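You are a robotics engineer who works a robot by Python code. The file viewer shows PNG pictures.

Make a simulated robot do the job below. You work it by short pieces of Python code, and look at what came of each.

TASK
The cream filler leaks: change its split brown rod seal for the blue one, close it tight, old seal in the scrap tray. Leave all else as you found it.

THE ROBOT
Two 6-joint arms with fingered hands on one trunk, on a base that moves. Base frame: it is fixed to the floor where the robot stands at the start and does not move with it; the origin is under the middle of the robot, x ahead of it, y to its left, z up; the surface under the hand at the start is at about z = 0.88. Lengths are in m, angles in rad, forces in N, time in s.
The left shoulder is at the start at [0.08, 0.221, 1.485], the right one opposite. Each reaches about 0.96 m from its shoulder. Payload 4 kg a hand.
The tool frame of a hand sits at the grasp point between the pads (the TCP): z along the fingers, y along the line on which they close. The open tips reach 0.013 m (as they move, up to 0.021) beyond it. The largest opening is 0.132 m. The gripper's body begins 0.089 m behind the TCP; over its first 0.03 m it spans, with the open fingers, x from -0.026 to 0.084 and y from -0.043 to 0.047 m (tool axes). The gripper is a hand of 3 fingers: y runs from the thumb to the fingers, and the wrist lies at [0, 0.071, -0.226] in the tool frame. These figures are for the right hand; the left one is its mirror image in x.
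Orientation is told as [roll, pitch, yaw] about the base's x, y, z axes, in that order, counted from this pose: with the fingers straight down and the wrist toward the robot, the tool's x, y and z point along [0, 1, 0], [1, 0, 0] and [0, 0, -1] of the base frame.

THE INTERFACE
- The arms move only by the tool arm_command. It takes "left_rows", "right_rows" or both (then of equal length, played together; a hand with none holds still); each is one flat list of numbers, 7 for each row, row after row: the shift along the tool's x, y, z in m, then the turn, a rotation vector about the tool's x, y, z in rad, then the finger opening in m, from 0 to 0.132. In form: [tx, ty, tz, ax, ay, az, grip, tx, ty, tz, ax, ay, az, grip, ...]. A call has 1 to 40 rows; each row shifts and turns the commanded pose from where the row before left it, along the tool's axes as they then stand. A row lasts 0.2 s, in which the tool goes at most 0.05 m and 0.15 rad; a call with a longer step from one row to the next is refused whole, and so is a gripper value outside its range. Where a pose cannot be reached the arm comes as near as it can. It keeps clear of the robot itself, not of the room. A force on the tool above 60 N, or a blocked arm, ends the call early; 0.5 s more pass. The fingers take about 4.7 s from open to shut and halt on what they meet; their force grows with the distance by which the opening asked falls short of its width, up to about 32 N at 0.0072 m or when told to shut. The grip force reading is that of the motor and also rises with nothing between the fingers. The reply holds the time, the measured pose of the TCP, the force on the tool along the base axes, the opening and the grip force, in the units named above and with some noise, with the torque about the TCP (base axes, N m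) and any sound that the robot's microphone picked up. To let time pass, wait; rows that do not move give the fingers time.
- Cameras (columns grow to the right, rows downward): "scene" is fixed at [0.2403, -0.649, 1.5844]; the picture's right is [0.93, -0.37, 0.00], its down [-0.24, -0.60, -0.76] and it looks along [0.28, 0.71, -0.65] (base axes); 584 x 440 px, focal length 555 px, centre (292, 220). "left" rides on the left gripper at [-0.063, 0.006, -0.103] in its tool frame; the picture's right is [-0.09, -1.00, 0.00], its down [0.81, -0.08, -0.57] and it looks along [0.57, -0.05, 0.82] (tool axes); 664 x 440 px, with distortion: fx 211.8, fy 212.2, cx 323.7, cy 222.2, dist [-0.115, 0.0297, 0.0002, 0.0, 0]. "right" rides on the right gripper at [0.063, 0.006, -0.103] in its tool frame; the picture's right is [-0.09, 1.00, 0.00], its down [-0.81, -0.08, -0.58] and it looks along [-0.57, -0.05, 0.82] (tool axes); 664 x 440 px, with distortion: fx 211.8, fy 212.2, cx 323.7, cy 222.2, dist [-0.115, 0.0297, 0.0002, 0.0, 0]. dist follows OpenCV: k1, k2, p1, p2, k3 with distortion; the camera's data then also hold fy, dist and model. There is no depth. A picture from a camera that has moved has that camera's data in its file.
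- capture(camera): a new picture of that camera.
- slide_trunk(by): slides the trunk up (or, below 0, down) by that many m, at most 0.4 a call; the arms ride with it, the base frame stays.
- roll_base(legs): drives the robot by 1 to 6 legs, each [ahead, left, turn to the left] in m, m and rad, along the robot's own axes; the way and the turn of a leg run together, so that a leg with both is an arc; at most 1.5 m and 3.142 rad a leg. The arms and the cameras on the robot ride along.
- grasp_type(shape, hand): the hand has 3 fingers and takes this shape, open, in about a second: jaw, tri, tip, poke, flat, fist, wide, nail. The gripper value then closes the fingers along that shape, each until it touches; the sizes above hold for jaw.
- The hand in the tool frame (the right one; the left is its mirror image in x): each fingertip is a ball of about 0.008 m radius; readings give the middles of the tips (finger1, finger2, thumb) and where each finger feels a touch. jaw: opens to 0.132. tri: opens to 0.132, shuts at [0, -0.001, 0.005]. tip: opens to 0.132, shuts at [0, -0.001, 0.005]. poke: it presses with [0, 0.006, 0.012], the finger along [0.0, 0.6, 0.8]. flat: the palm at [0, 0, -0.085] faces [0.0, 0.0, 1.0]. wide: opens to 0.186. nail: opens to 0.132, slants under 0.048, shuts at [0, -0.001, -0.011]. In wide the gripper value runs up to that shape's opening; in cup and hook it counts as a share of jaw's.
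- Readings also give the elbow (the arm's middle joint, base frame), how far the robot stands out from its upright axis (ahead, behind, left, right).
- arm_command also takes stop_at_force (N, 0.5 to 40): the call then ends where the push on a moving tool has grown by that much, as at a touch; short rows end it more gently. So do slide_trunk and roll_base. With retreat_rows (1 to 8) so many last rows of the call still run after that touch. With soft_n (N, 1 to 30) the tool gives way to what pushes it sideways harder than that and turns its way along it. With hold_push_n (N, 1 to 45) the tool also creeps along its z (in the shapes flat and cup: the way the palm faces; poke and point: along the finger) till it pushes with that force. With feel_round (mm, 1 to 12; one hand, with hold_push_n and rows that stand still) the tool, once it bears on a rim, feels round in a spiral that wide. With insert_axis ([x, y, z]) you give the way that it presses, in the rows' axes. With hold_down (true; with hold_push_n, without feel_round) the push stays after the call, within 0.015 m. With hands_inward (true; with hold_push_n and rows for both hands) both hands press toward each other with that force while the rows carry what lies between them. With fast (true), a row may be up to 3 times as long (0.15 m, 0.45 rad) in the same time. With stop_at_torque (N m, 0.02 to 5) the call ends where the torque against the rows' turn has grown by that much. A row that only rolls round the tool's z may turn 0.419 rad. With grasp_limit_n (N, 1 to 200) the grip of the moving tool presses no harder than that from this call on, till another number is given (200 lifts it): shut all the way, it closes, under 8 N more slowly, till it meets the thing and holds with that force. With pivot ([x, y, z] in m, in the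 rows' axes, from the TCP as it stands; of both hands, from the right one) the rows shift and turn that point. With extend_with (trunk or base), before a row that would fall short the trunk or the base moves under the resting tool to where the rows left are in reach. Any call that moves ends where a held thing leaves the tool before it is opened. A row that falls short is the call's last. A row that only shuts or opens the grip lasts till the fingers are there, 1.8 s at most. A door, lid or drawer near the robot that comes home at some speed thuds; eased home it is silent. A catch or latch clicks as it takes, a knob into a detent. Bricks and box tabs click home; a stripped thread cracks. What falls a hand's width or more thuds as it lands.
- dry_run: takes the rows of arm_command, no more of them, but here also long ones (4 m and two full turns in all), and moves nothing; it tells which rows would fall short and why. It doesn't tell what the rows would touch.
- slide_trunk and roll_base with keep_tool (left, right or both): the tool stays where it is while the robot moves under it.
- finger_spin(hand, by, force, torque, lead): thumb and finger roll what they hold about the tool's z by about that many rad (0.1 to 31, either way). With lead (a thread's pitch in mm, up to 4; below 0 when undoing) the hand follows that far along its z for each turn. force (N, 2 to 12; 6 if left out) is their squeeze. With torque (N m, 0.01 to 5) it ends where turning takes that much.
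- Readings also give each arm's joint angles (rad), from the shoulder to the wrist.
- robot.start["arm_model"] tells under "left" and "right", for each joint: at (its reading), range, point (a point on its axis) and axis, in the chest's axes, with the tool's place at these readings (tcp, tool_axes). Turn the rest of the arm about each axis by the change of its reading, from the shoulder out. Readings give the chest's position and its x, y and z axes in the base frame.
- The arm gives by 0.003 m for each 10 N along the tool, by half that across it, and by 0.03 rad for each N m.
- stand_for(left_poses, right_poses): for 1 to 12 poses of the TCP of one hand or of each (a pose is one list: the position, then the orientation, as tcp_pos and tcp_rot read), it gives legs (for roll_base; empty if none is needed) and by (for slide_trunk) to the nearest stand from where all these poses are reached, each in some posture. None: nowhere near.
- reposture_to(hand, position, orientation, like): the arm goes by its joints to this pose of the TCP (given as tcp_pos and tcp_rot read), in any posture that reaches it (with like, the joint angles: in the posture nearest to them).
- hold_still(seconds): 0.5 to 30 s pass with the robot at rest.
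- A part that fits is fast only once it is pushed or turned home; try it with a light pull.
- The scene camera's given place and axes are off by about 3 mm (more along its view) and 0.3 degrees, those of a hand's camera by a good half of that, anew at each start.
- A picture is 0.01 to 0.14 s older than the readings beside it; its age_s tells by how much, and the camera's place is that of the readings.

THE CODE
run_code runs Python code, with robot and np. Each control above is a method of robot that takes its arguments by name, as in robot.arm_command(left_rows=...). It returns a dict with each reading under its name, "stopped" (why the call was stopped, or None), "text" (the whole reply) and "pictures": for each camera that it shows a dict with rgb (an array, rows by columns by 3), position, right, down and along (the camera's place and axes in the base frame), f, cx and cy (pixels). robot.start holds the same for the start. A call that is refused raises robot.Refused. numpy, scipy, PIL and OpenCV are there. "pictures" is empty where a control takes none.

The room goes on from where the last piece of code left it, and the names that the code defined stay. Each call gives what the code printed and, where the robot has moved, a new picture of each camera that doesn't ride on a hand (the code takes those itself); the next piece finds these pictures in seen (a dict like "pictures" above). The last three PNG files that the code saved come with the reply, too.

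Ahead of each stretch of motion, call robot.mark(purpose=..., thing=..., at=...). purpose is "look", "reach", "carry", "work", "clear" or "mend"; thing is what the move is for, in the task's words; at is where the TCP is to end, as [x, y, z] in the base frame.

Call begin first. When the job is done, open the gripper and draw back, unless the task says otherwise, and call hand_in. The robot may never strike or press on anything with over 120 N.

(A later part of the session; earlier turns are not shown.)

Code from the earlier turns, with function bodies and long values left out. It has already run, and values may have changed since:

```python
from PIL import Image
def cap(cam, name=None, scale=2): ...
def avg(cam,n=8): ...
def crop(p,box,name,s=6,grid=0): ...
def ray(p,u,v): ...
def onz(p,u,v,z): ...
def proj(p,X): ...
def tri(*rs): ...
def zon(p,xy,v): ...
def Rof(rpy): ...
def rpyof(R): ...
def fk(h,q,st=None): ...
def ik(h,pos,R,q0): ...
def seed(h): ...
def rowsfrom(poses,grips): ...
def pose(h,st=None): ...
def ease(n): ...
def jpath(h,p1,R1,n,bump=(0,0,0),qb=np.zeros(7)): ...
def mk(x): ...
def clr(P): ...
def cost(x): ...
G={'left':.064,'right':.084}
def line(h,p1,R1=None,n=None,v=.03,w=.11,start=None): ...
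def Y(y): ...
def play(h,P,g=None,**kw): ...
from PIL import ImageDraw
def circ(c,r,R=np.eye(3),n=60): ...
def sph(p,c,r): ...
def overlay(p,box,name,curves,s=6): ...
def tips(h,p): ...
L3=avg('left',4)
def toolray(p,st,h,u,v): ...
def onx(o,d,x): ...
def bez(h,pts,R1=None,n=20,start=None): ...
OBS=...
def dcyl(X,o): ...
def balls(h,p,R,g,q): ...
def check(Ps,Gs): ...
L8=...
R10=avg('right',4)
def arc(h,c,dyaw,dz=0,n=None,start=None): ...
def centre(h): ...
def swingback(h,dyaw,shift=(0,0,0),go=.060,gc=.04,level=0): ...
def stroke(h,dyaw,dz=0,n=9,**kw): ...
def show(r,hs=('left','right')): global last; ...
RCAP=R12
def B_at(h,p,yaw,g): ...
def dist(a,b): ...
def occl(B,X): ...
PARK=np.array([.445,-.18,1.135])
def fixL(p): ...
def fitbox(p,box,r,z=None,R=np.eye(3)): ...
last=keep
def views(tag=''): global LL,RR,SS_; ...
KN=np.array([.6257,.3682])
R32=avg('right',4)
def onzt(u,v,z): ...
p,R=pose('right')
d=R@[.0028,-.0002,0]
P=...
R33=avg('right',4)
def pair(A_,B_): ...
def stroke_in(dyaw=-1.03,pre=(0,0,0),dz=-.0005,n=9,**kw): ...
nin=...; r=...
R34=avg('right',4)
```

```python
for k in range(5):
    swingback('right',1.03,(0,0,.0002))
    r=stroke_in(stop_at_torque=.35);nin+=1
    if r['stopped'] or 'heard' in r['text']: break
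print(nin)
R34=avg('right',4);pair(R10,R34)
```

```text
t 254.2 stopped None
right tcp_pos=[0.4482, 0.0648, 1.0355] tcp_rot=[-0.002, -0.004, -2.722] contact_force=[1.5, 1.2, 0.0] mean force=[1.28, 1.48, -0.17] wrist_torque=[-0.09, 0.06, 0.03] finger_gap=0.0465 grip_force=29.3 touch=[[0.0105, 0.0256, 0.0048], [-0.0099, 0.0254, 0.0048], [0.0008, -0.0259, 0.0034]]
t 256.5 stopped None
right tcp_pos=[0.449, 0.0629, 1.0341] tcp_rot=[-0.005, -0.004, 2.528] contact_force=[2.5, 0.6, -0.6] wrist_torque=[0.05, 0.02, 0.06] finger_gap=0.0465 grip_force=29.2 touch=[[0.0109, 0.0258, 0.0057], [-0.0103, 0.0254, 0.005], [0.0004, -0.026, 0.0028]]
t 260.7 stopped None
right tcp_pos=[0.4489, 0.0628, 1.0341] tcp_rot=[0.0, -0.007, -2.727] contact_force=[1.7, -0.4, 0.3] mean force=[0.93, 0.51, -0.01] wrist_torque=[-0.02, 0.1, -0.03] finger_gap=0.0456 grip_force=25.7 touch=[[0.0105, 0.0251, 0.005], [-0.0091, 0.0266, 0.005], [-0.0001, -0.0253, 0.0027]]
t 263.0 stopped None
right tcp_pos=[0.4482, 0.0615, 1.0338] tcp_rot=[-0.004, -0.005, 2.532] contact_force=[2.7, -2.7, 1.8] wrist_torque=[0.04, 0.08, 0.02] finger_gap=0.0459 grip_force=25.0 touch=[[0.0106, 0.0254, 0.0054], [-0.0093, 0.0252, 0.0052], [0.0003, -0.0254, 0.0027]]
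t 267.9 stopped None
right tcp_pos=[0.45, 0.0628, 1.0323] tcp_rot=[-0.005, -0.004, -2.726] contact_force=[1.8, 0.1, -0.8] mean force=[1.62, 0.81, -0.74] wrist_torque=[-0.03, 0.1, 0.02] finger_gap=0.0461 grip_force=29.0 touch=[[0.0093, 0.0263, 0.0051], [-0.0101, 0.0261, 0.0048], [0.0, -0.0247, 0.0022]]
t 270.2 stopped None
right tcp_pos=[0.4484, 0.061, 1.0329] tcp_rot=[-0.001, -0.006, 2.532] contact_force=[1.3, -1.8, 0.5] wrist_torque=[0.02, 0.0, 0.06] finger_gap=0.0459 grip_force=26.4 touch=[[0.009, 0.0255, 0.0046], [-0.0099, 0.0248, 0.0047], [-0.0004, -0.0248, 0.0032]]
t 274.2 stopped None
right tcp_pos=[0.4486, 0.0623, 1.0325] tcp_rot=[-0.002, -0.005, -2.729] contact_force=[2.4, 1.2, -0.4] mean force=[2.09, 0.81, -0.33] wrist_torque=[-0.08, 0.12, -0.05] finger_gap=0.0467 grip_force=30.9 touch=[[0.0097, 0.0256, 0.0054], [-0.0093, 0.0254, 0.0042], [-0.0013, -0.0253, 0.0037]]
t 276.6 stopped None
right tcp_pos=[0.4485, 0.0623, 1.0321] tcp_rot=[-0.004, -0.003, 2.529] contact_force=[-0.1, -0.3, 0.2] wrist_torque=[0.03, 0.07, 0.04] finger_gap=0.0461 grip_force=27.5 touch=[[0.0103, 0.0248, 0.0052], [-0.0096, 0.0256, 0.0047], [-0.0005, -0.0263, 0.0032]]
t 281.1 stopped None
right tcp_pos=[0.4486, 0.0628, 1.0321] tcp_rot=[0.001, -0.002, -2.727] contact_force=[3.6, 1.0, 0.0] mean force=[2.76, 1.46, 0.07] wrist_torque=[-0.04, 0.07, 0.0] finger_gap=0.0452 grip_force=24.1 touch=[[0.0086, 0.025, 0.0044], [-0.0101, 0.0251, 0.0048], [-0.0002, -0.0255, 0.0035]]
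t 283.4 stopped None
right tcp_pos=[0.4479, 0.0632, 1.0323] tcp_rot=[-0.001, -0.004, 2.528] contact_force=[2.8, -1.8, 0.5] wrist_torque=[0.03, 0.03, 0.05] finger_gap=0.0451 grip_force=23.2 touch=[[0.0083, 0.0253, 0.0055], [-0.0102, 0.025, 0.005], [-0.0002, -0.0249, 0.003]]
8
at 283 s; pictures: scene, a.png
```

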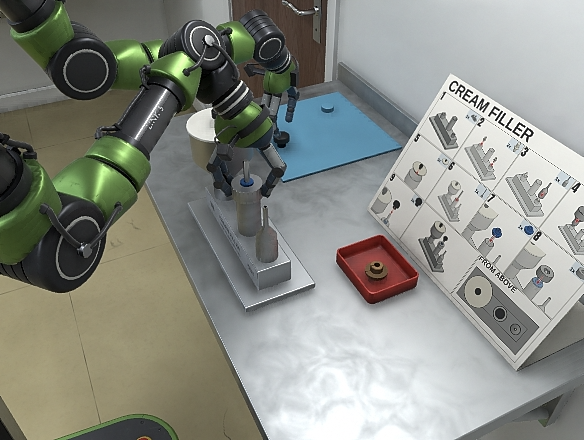

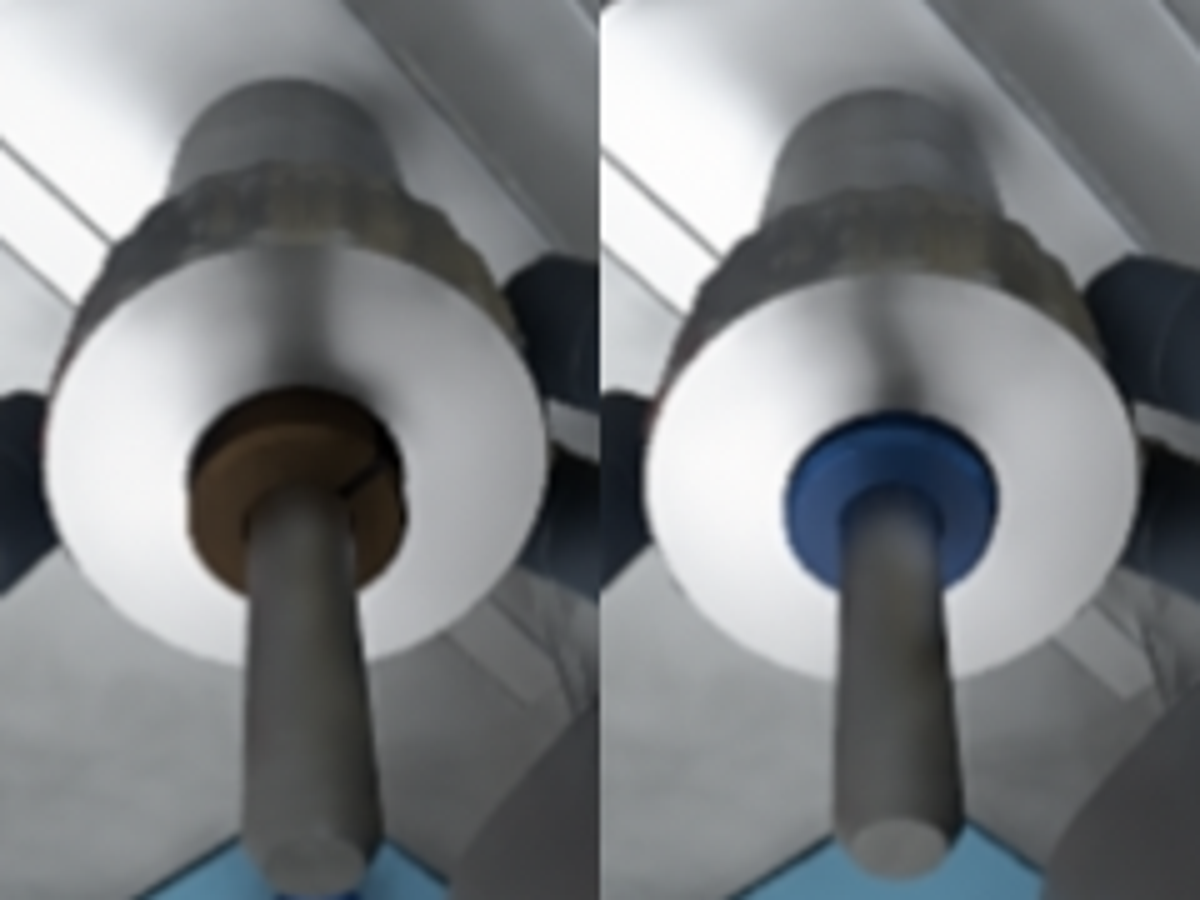

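```python
for k in range(12):
    swingback('right',1.03,(0,0,.0001))
    r=stroke_in(stop_at_torque=.4,n=9 if nin<16 else 12);nin+=1
    if r['stopped'] or 'heard' in r['text'] or abs(r['right_wrist_torque'][2])>.2: break
print(nin)
R35=avg('right',4);pair(R10,R35)
```

```text
t 287.4 stopped None
right tcp_pos=[0.4481, 0.0633, 1.0318] tcp_rot=[-0.001, 0.003, -2.727] contact_force=[0.7, 0.1, 0.0] mean force=[0.55, 0.34, -0.03] wrist_torque=[-0.02, 0.06, 0.06] finger_gap=0.0471 grip_force=31.7 touch=[[0.0101, 0.0256, 0.0049], [-0.0102, 0.025, 0.0051], [0.0001, -0.0249, 0.0025]]
t 289.7 stopped None
right tcp_pos=[0.4494, 0.0625, 1.0304] tcp_rot=[-0.002, -0.003, 2.529] contact_force=[1.8, -1.2, -0.5] wrist_torque=[0.04, 0.03, 0.06] finger_gap=0.0471 grip_force=30.9 touch=[[0.0104, 0.0263, 0.0048], [-0.01, 0.0252, 0.005], [0.0004, -0.0248, 0.0024]]
t 293.9 stopped None
right tcp_pos=[0.4486, 0.0634, 1.0312] tcp_rot=[-0.002, -0.005, -2.733] contact_force=[3.3, 0.3, -0.1] mean force=[2.13, 0.91, 0.03] wrist_torque=[-0.04, 0.11, -0.03] finger_gap=0.0457 grip_force=26.1 touch=[[0.01, 0.0255, 0.0051], [-0.0095, 0.0246, 0.0051], [0.0001, -0.025, 0.0025]]
t 296.2 stopped None
right tcp_pos=[0.4487, 0.0619, 1.0303] tcp_rot=[-0.003, -0.005, 2.528] contact_force=[1.2, -0.9, -0.5] wrist_torque=[0.01, 0.06, 0.07] finger_gap=0.0457 grip_force=25.4 touch=[[0.0097, 0.0243, 0.0054], [-0.0086, 0.0246, 0.0051], [-0.0003, -0.0246, 0.0028]]
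t 300.6 stopped None
right tcp_pos=[0.4484, 0.064, 1.0312] tcp_rot=[-0.004, -0.003, -2.73] contact_force=[3.1, 0.4, -0.2] mean force=[2.17, 0.82, 0.33] wrist_torque=[-0.06, 0.06, -0.01] finger_gap=0.0459 grip_force=27.1 touch=[[0.0093, 0.0263, 0.0047], [-0.0097, 0.0249, 0.005], [-0.0003, -0.0251, 0.0034]]
t 302.9 stopped None
right tcp_pos=[0.4501, 0.0622, 1.03] tcp_rot=[-0.005, -0.004, 2.526] contact_force=[1.1, 0.6, 0.3] wrist_torque=[0.03, 0.03, 0.05] finger_gap=0.046 grip_force=26.2 touch=[[0.0092, 0.0263, 0.0045], [-0.0097, 0.0254, 0.0047], [-0.0001, -0.0256, 0.0039]]
t 307.2 stopped None
right tcp_pos=[0.4492, 0.0642, 1.0284] tcp_rot=[-0.001, -0.007, -2.735] contact_force=[2.9, 0.0, 0.7] mean force=[2.43, 0.66, 0.13] wrist_torque=[-0.01, 0.09, -0.04] finger_gap=0.0456 grip_force=24.3 touch=[[0.0101, 0.0259, 0.0042], [-0.0089, 0.0262, 0.0051], [-0.0007, -0.025, 0.0034]]
t 309.6 stopped None
right tcp_pos=[0.4487, 0.0619, 1.0284] tcp_rot=[0.0, -0.005, 2.519] contact_force=[1.9, -4.0, 0.7] wrist_torque=[0.03, 0.05, 0.03] finger_gap=0.0456 grip_force=24.8 touch=[[0.0098, 0.0251, 0.0049], [-0.0094, 0.0262, 0.0051], [-0.0012, -0.0246, 0.0034]]
t 314.0 stopped None
right tcp_pos=[0.4489, 0.0631, 1.0298] tcp_rot=[0.001, 0.002, -2.734] contact_force=[1.8, 0.8, -0.6] mean force=[1.86, 0.68, 0.09] wrist_torque=[-0.07, 0.11, 0.02] finger_gap=0.0453 grip_force=25.0 touch=[[0.0099, 0.0259, 0.0047], [-0.0092, 0.0265, 0.0047], [0.0, -0.0254, 0.0029]]
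t 316.3 stopped None
right tcp_pos=[0.4487, 0.0614, 1.0294] tcp_rot=[0.005, -0.002, 2.525] contact_force=[1.3, -1.4, -0.2] wrist_torque=[0.05, 0.06, 0.07] finger_gap=0.0457 grip_force=24.8 touch=[[0.0101, 0.0265, 0.0056], [-0.0099, 0.0257, 0.0038], [0.0002, -0.0252, 0.0026]]
t 320.4 stopped None
right tcp_pos=[0.4483, 0.0642, 1.0288] tcp_rot=[-0.002, -0.001, -2.725] contact_force=[2.1, 2.0, 0.2] mean force=[2.69, 1.77, -0.03] wrist_torque=[-0.05, 0.09, 0.03] finger_gap=0.0466 grip_force=29.3 touch=[[0.0104, 0.0264, 0.0048], [-0.0097, 0.0251, 0.0058], [0.0004, -0.0249, 0.0028]]
t 322.7 stopped None
right tcp_pos=[0.4491, 0.0632, 1.0268] tcp_rot=[-0.006, -0.004, 2.524] contact_force=[5.2, 1.3, 0.6] wrist_torque=[0.01, 0.01, 0.08] finger_gap=0.0466 grip_force=28.4 touch=[[0.0091, 0.0262, 0.0053], [-0.0103, 0.0243, 0.0046], [0.0005, -0.0249, 0.0033]]
t 327.3 stopped None
right tcp_pos=[0.4493, 0.0636, 1.027] tcp_rot=[0.003, 0.001, -2.731] contact_force=[1.3, 0.5, -0.4] mean force=[1.1, 0.41, 0.21] wrist_torque=[-0.05, 0.08, -0.02] finger_gap=0.0458 grip_force=27.4 touch=[[0.01, 0.0248, 0.0045], [-0.0094, 0.0253, 0.0041], [-0.0014, -0.024, 0.0036]]
t 329.7 stopped None
right tcp_pos=[0.4471, 0.0628, 1.0276] tcp_rot=[-0.001, -0.005, 2.523] contact_force=[1.7, -0.8, -0.1] wrist_torque=[-0.01, 0.03, 0.02] finger_gap=0.0456 grip_force=26.1 touch=[[0.0104, 0.025, 0.0046], [-0.0091, 0.0252, 0.0052], [-0.001, -0.0252, 0.003]]
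t 333.9 stopped None
right tcp_pos=[0.449, 0.0634, 1.0259] tcp_rot=[-0.002, -0.003, -2.73] contact_force=[2.5, 0.2, 0.2] mean force=[2.84, 0.58, -0.12] wrist_torque=[-0.02, 0.07, 0.03] finger_gap=0.0456 grip_force=25.4 touch=[[0.0092, 0.0251, 0.0055], [-0.0097, 0.0245, 0.0053], [0.0006, -0.0249, 0.0032]]
t 336.2 stopped None
right tcp_pos=[0.4495, 0.0615, 1.0267] tcp_rot=[0.0, -0.005, 2.522] contact_force=[1.3, -1.0, 0.4] wrist_torque=[-0.01, 0.04, 0.08] finger_gap=0.0456 grip_force=24.4 touch=[[0.0094, 0.0259, 0.005], [-0.0098, 0.0252, 0.0047], [-0.0003, -0.0253, 0.0032]]
t 340.4 stopped None
right tcp_pos=[0.4502, 0.0643, 1.0264] tcp_rot=[0.0, -0.005, -2.735] contact_force=[1.6, 1.0, 0.1] mean force=[1.13, 1.34, -0.01] wrist_torque=[-0.01, 0.1, 0.02] finger_gap=0.0459 grip_force=27.3 touch=[[0.0115, 0.0264, 0.005], [-0.0082, 0.0265, 0.0051], [0.0004, -0.0238, 0.0027]]
t 343.2 stopped None
right tcp_pos=[0.4488, 0.0631, 1.0257] tcp_rot=[-0.003, -0.003, 2.527] contact_force=[4.3, 0.5, 0.5] wrist_torque=[0.05, 0.04, 0.05] finger_gap=0.0463 grip_force=28.3 touch=[[0.0107, 0.0263, 0.0045], [-0.01, 0.0263, 0.0048], [0.0007, -0.0252, 0.0023]]
t 348.3 stopped None
right tcp_pos=[0.4488, 0.0638, 1.0253] tcp_rot=[-0.006, -0.003, -2.735] contact_force=[1.2, 0.6, 0.7] mean force=[0.39, 0.3, 0.17] wrist_torque=[-0.02, 0.11, 0.02] finger_gap=0.0455 grip_force=24.1 touch=[[0.0099, 0.0259, 0.0052], [-0.0092, 0.0255, 0.0049], [-0.0002, -0.0256, 0.0027]]
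t 351.1 stopped None
right tcp_pos=[0.4494, 0.062, 1.025] tcp_rot=[0.002, -0.003, 2.519] contact_force=[3.2, -2.0, -0.2] wrist_torque=[0.01, 0.01, 0.07] finger_gap=0.0454 grip_force=24.9 touch=[[0.0091, 0.0247, 0.0048], [-0.0094, 0.0254, 0.0056], [-0.0001, -0.0261, 0.0029]]
t 355.4 stopped None
right tcp_pos=[0.4484, 0.0636, 1.0247] tcp_rot=[-0.004, -0.003, -2.734] contact_force=[2.4, 1.2, -0.1] mean force=[2.13, 1.3, 0.33] wrist_torque=[-0.04, 0.1, 0.05] finger_gap=0.046 grip_force=27.5 touch=[[0.0097, 0.026, 0.0048], [-0.0098, 0.0246, 0.0057], [0.0004, -0.0245, 0.0033]]
t 358.4 stopped stopped in row 12 (right hand): the torque grew by the amount asked; the commanded pose is now the measured one
right tcp_pos=[0.4499, 0.062, 1.0252] tcp_rot=[0.001, -0.005, 2.584] contact_force=[1.4, -1.1, 0.7] wrist_torque=[-0.03, 0.01, 0.19] finger_gap=0.046 grip_force=27.6 touch=[[0.0093, 0.0262, 0.0048], [-0.0103, 0.0258, 0.0051], [0.0007, -0.0247, 0.0026]]
19
at 358 s; pictures: scene, a.png
```

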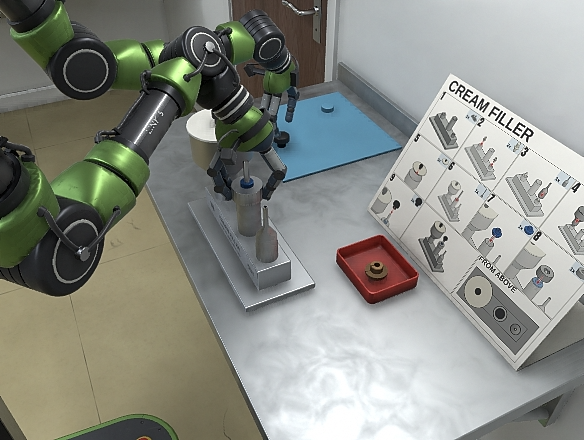

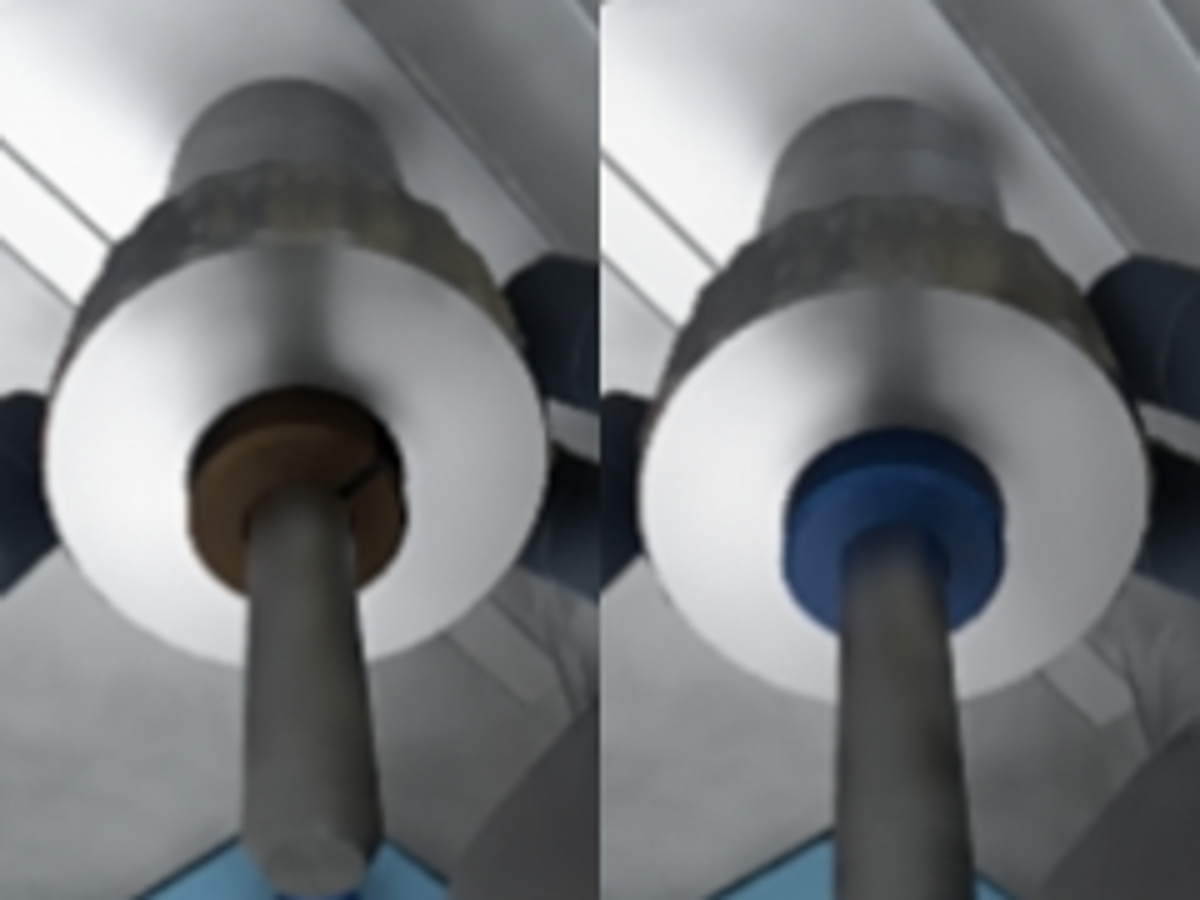

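```python
rows=[[0,0,0,0,0,.0125,G['right']]]*8
r=robot.arm_command(right_rows=[float(x) for x in np.ravel(rows)],stop_at_torque=.6);show(r,['right'])
R36=avg('right',4);pair(R35,R36)
```

```text
t 361.9 stopped None
right tcp_pos=[0.4499, 0.0617, 1.0253] tcp_rot=[0.003, -0.007, 2.497] contact_force=[0.0, 0.8, 0.1] wrist_torque=[0.02, 0.02, 0.65] finger_gap=0.0463 grip_force=27.7 touch=[[0.0086, 0.0261, 0.0054], [-0.0101, 0.0245, 0.0055], [0.0001, -0.0246, 0.0031]]
at 362 s; pictures: scene, a.png
```

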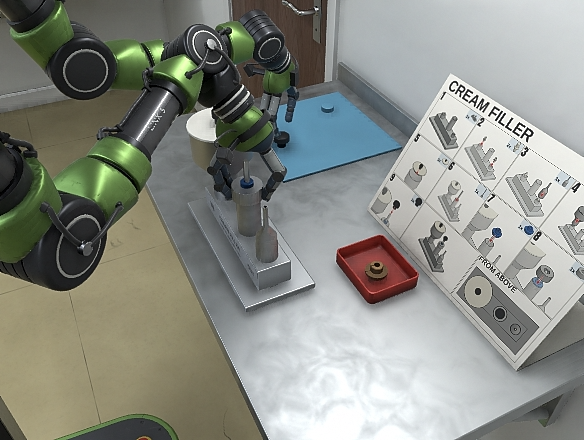

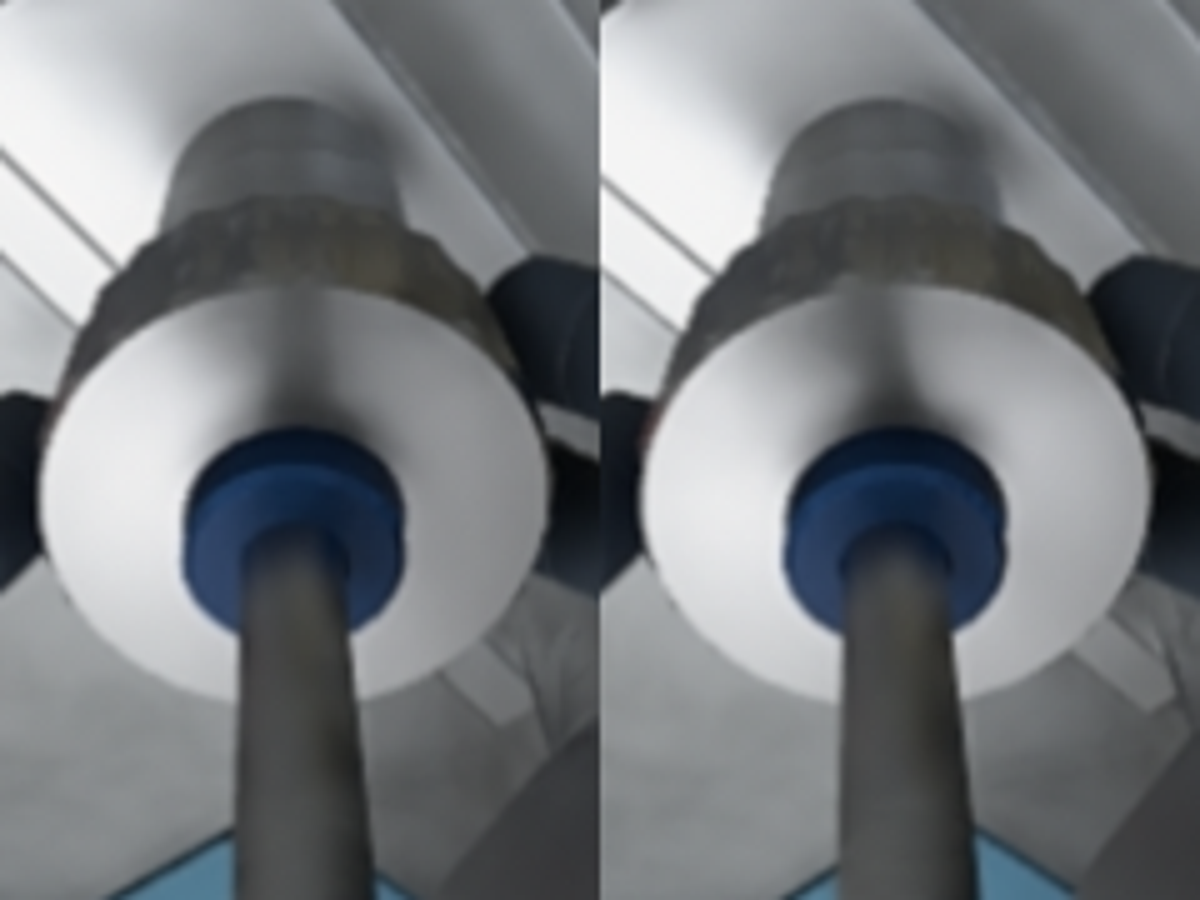

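```python
from scipy.ndimage import map_coordinates
def unwrap(p,holeuv):
    c=onz(p,*holeuv,1.0355)
    ph=np.linspace(3.1,5.1,800); zs=np.linspace(.003,-.028,130)
    X=np.stack(np.broadcast_arrays(c[0]+.027*np.cos(ph)[None],c[1]+.027*np.sin(ph)[None],c[2]+zs[:,None]),-1).reshape(-1,3)
    uv=proj(p,X);g=p['rgb'].astype(float)
    return np.stack([map_coordinates(g[...,k],[uv[:,1],uv[:,0]],order=3).reshape(130,800) for k in range(3)],-1)
U=np.vstack([unwrap(R10,(329,209.3)),unwrap(R35,(328.3,217.3)),unwrap(R36,(328.6,217.2))])
im=Image.fromarray(np.clip((U-30)*2.6,0,255).astype(np.uint8)).resize((1600,780));d=ImageDraw.Draw(im)
for x in range(0,1600,80):
    for y in (0,260,520): d.line([(x,y+235),(x,y+260)],fill=(255,0,0))
im.save('a.png')
for y in (2.5,2.44,2.4): B,e,q=B_at('right',pose('right')[0],y,.046);print(y,round(float((dcyl(B,OBS['hopper'])-B[:,3]).min()),4))
```

```text
2.5 0.0084
2.44 0.006
2.4 0.0045
at 362 s; pictures: a.png
```

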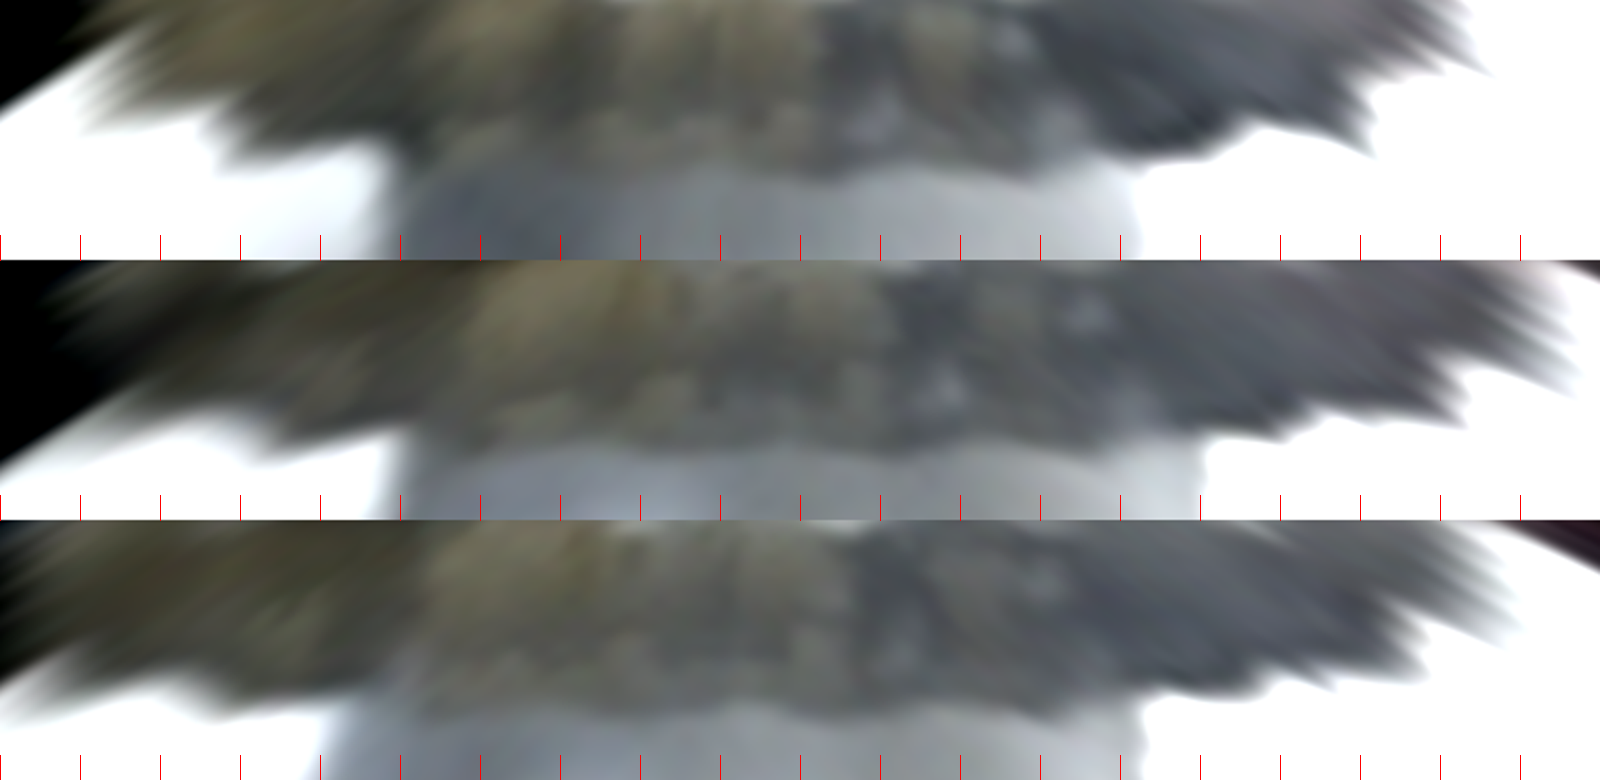

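```python
rows=[[0,0,0,0,0,.015,G['right']]]*4
r=robot.arm_command(right_rows=[float(x) for x in np.ravel(rows)],stop_at_torque=.3);show(r,['right'])
R37=avg('right',4)
U=np.vstack([unwrap(R10,(329,209.3)),unwrap(R36,(328.6,217.2)),unwrap(R37,(328.6,217.2))])
im=Image.fromarray(np.clip((U-30)*2.6,0,255).astype(np.uint8)).resize((1600,780));d=ImageDraw.Draw(im)
for x in range(0,1600,80):
    for y in (0,260,520): d.line([(x,y+235),(x,y+260)],fill=(255,0,0))
im.save('b.png');pair(R36,R37)
```

```text
t 363.0 stopped None
right tcp_pos=[0.4501, 0.0621, 1.0253] tcp_rot=[0.003, -0.009, 2.44] contact_force=[0.7, -0.9, 0.9] wrist_torque=[-0.01, 0.02, 0.73] finger_gap=0.0464 grip_force=27.4 touch=[[0.0103, 0.0259, 0.0049], [-0.0098, 0.0251, 0.0053], [0.0007, -0.0252, 0.0032]]
at 363 s; pictures: scene, b.png, a.png
```

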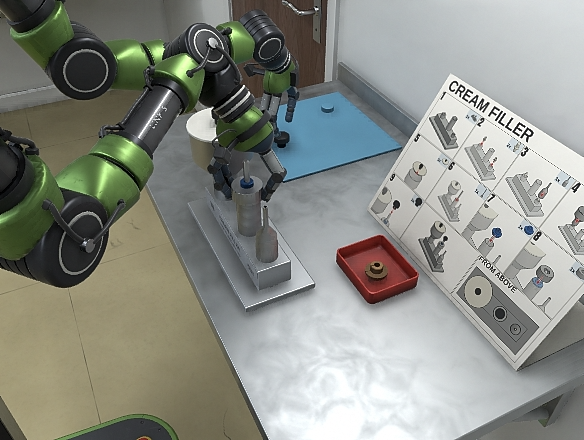

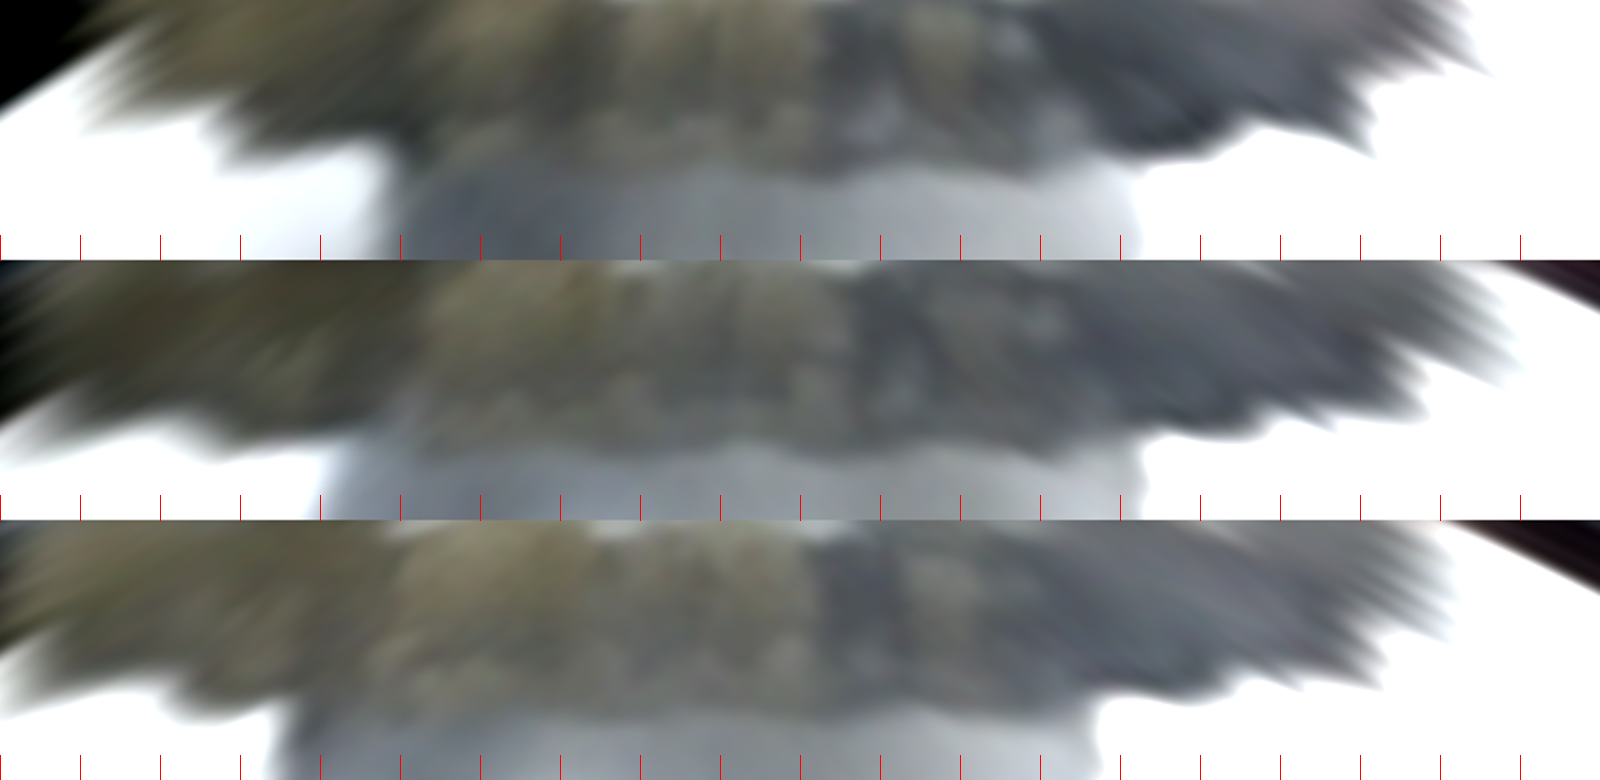

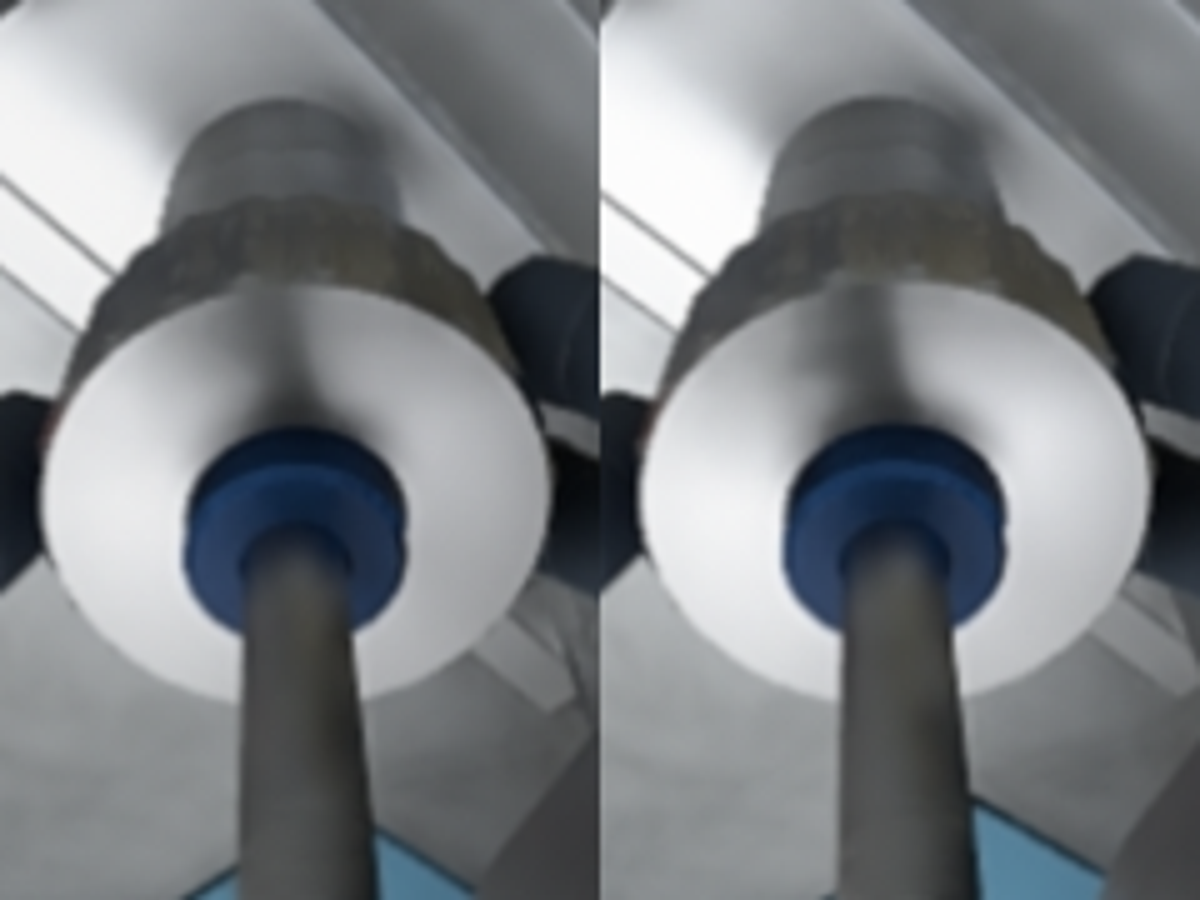

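```python
rows=[[0,0,0,0,0,-.02,.047],[0,0,0,0,0,0,.053],[0,0,0,0,0,0,.056],[0,0,-.001,0,0,-.12,.056],[0,0,-.001,0,0,-.24,.056],[0,0,0,0,0,-.14,.056],[0,0,0,0,0,0,.038],[0,0,0,0,0,0,.038]]
r=robot.arm_command(right_rows=[float(x) for x in np.ravel(rows)]);G['right']=.038;show(r,['right'])
R38=avg('right',4)
rows=[[0,0,0,0,0,.025,G['right']]]*12
r=robot.arm_command(right_rows=[float(x) for x in np.ravel(rows)],stop_at_torque=1.0);show(r,['right'])
R39=avg('right',4);pair(R38,R39)
```

```text
t 366.0 stopped None
right tcp_pos=[0.4496, 0.0619, 1.0281] tcp_rot=[0.001, -0.009, 2.936] contact_force=[2.4, 0.7, 1.4] mean force=[1.13, 0.69, -0.08] wrist_torque=[0.01, 0.1, 0.08] finger_gap=0.0461 grip_force=32.0 touch=[[0.0087, 0.0273, 0.0045], [-0.0102, 0.0263, 0.0045], [0.0004, -0.0237, 0.0032]]
t 369.9 stopped stopped in row 9 (right hand): the torque grew by the amount asked; the commanded pose is now the measured one
right tcp_pos=[0.4494, 0.0618, 1.028] tcp_rot=[0.003, -0.011, 2.792] contact_force=[3.4, -2.6, -0.3] wrist_torque=[0.0, 0.05, 0.65] finger_gap=0.0462 grip_force=32.2 touch=[[0.0095, 0.0273, 0.0044], [-0.0109, 0.0261, 0.0048], [0.0011, -0.024, 0.0028]]
at 370 s; pictures: scene, a.png
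```

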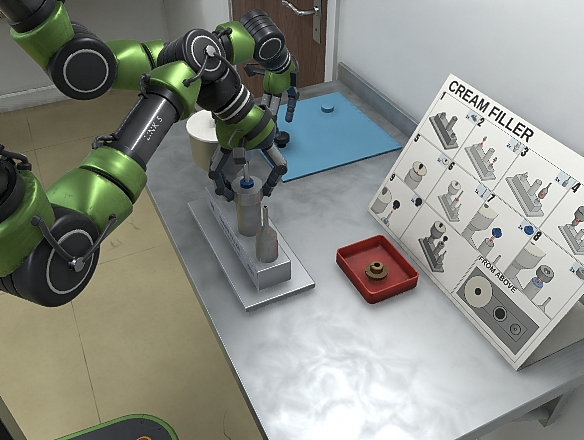

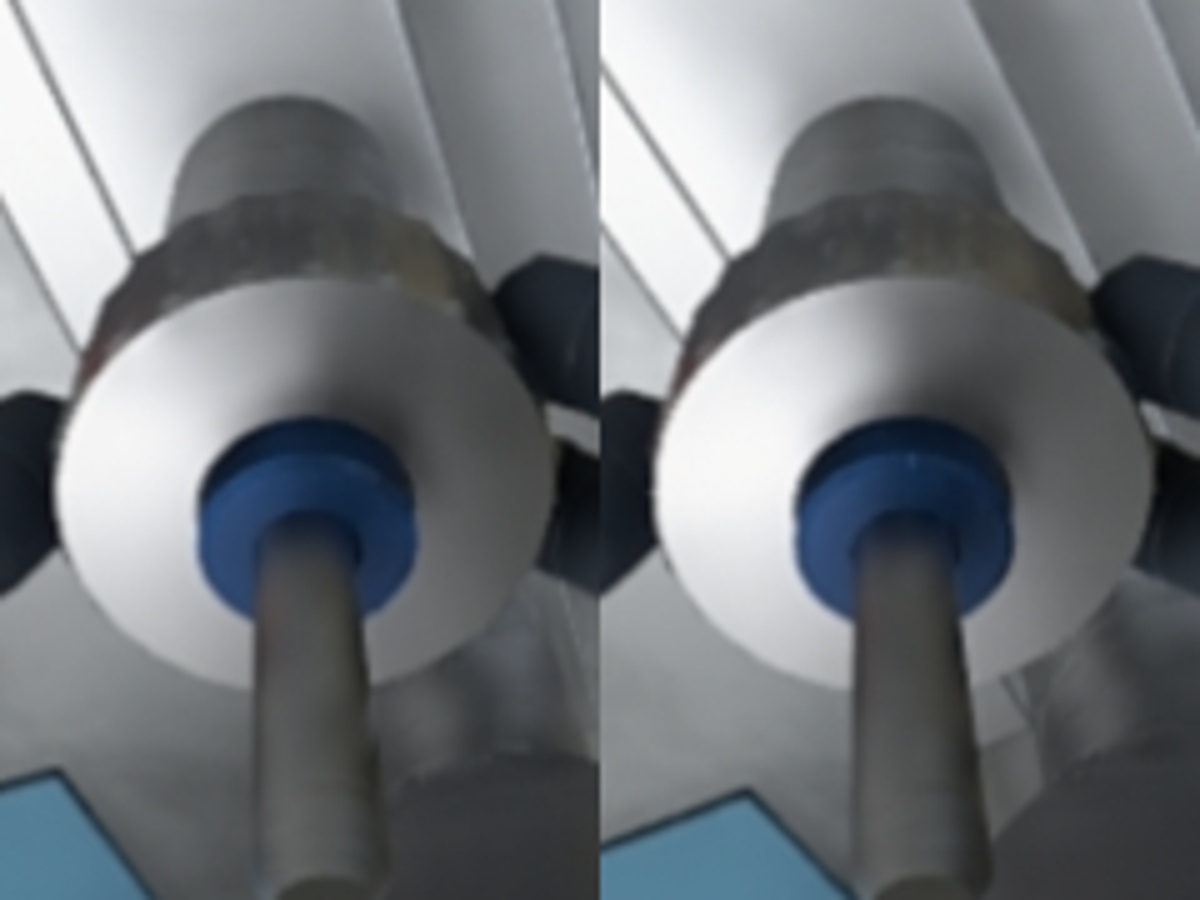

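```python
p,R=pose('right')
P=[(p,R)]*4+[(p+[0,0,z],R) for z in (.005,.016,.033)]
P+=bez('right',[(p[0],p[1],1.15),(p[0],.02,1.135),PARK],Y(2.95),n=13,start=P[-1])[2:]
gr=[.05,.056,.062]+[.066]*(len(P)-4)
check(dict(right=[P[0]]+P[6:]),dict(right=gr[5:]))
robot.mark(purpose='clear',thing='knurled cap',at=list(PARK))
play('right',P,gr)
L40=avg('left',4)
print(fitbox(fixL(L8),[361,73.5,407,122.5],.019,.914)[0])
overlay(fixL(L40),(250,120,390,250),'a.png',[circ([*KN,.914],.019),circ([*KN,.904],.019)],6)
```

```text
right ik 0.0 {'hopper': 0.023, 'hknob': 0.064, 'rod': 0.026, 'cap': 0.016, 'nozzle': 0.057} card 0.268
between arms 0.11
every row is in reach
right 
t 374.6 stopped None
right tcp_pos=[0.4384, -0.1788, 1.133] tcp_rot=[-0.007, 0.0, 2.93] contact_force=[-0.1, 0.7, -0.1] wrist_torque=[0.0, 0.02, 0.01] finger_gap=0.0647 grip_force=0.1
[0.6256 0.3683 0.9351]
at 375 s; pictures: scene, a.png
```

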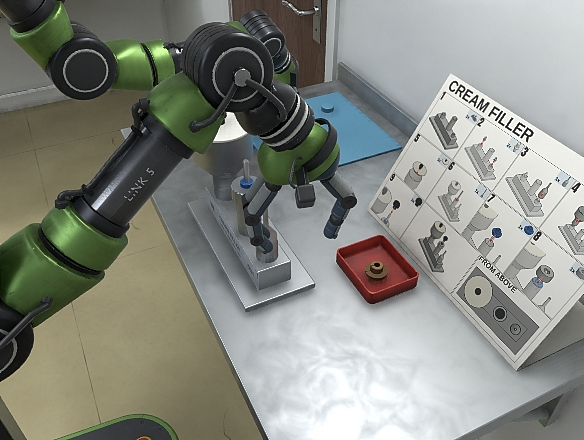

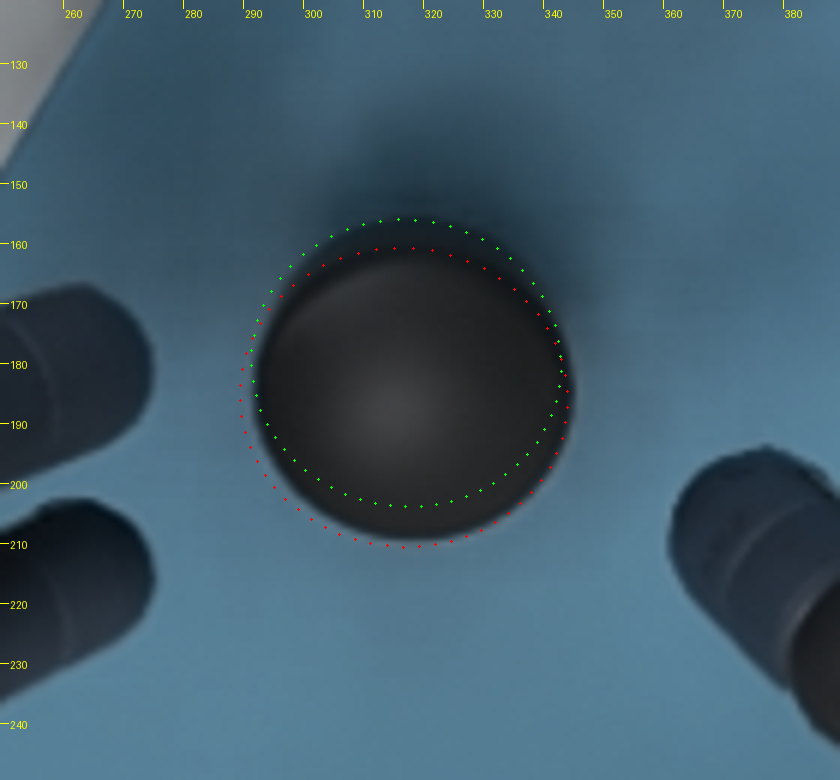

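```python
robot.mark(purpose='reach',thing='knob',at=[.6265,.3688,.913])
P=line('left',(.6265,.3688,.9128),Y(-2.5),n=5);P+=[P[-1]]*5
r=play('left',P,[.052,.052,.051,.049,.047,.042,.036,.03,.026,.026],grasp_limit_n=25)
L41=avg('left',4)
def pairL(A_,B_):
    a=np.hstack([A_['rgb'][110:250,260:380],B_['rgb'][110:250,260:380]]);Image.fromarray(a).resize((1440,840),Image.BICUBIC).save('a.png')
pairL(L3,L41)
PL=bez('left',[(*KN,1.06),(.61,.1,1.15),(.47,.063,1.2),(.4485,.063,1.163)],Y(-2.9),n=22)
check(dict(left=PL),dict(left=[.033]*22))
```

```text
t 377.5 stopped None
left tcp_pos=[0.6254, 0.37, 0.9116] tcp_rot=[-0.003, -0.005, -2.497] contact_force=[-0.2, 0.9, 0.3] mean force=[-0.05, 0.07, -0.01] wrist_torque=[0.03, -0.03, -0.04] finger_gap=0.0326 grip_force=25.0 touch=[[-0.0078, 0.018, 0.0054], [0.0094, 0.0192, 0.0058], [0.0006, -0.0149, 0.003]]
left ik 0.0 {'hopper': 0.04, 'hknob': 0.06, 'rod': 0.065, 'cap': 0.114, 'nozzle': 0.117} card 0.272
between arms 0.094
every row is in reach
left
at 378 s; pictures: scene, a.png
```

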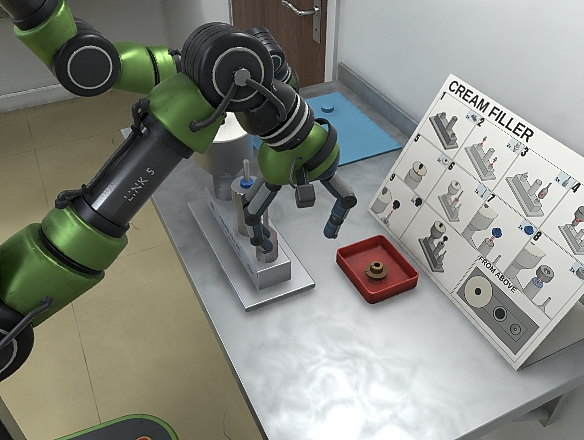

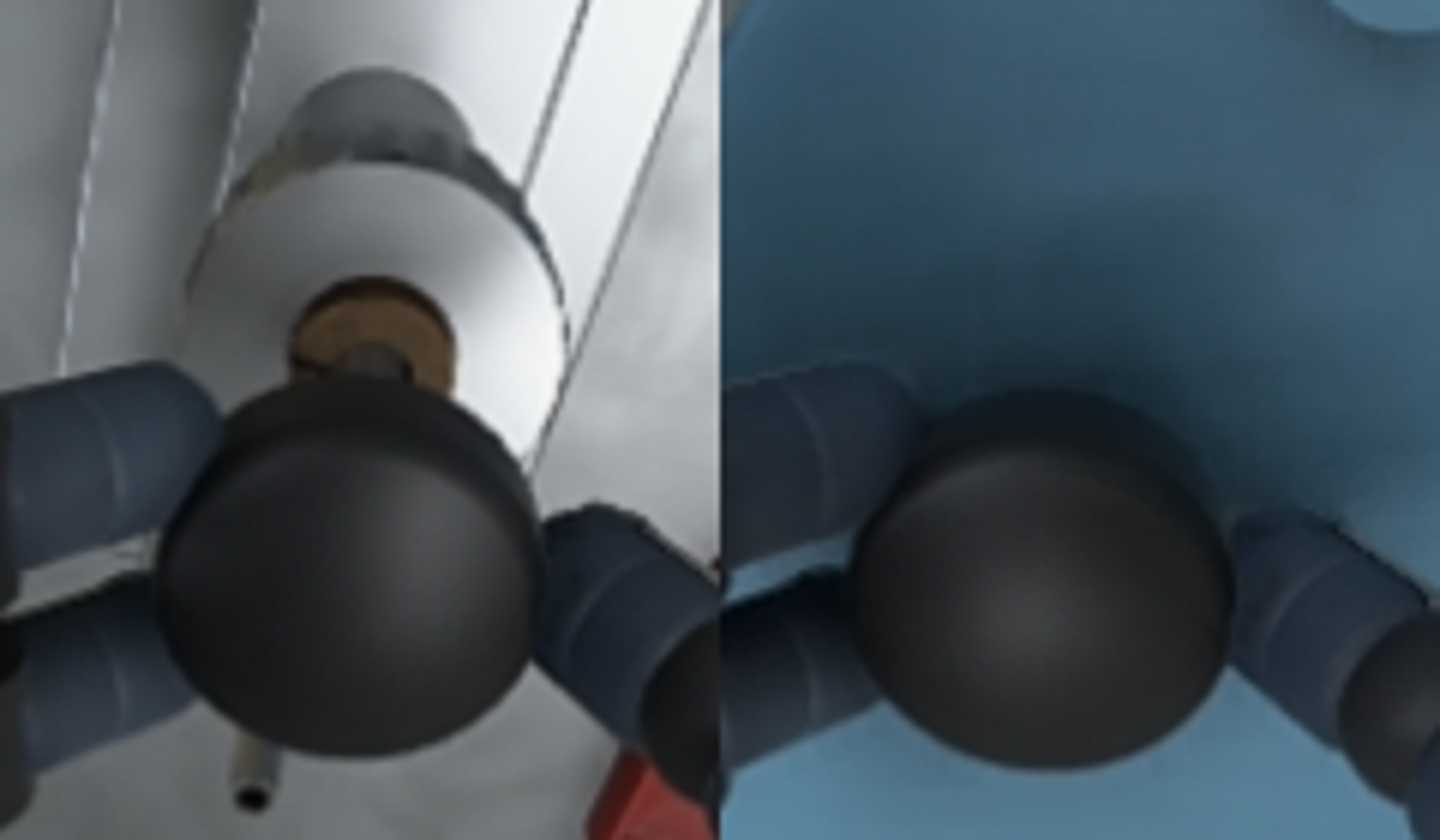

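```python
robot.mark(purpose='carry',thing='knob, onto the rod',at=[.4505,.064,1.098])
play('left',bez('left',[(*KN,1.06),(.61,.1,1.15),(.47,.064,1.2),(.4505,.064,1.163)],Y(-2.9),n=22))
L42=avg('left',4);st42=last;crop(L42,(270,105,370,245),'a.png',9,10)
S42=avg('scene');crop(S42,(215,100,285,205),'b.png',10,10)
R42=avg('right',4);crop(R42,(320,270,420,390),'c.png',8,10)
```

```text
t 383.1 stopped None
left tcp_pos=[0.4496, 0.0652, 1.1635] tcp_rot=[0.002, 0.006, -2.9] contact_force=[-0.4, 0.5, 0.0] wrist_torque=[0.0, 0.01, 0.01] finger_gap=0.0322 grip_force=25.2 touch=[[-0.0075, 0.0179, 0.0046], [0.0104, 0.0186, 0.0048], [-0.0001, -0.0159, 0.0034]]
at 383 s; pictures: scene, a.png, b.png, c.png
```

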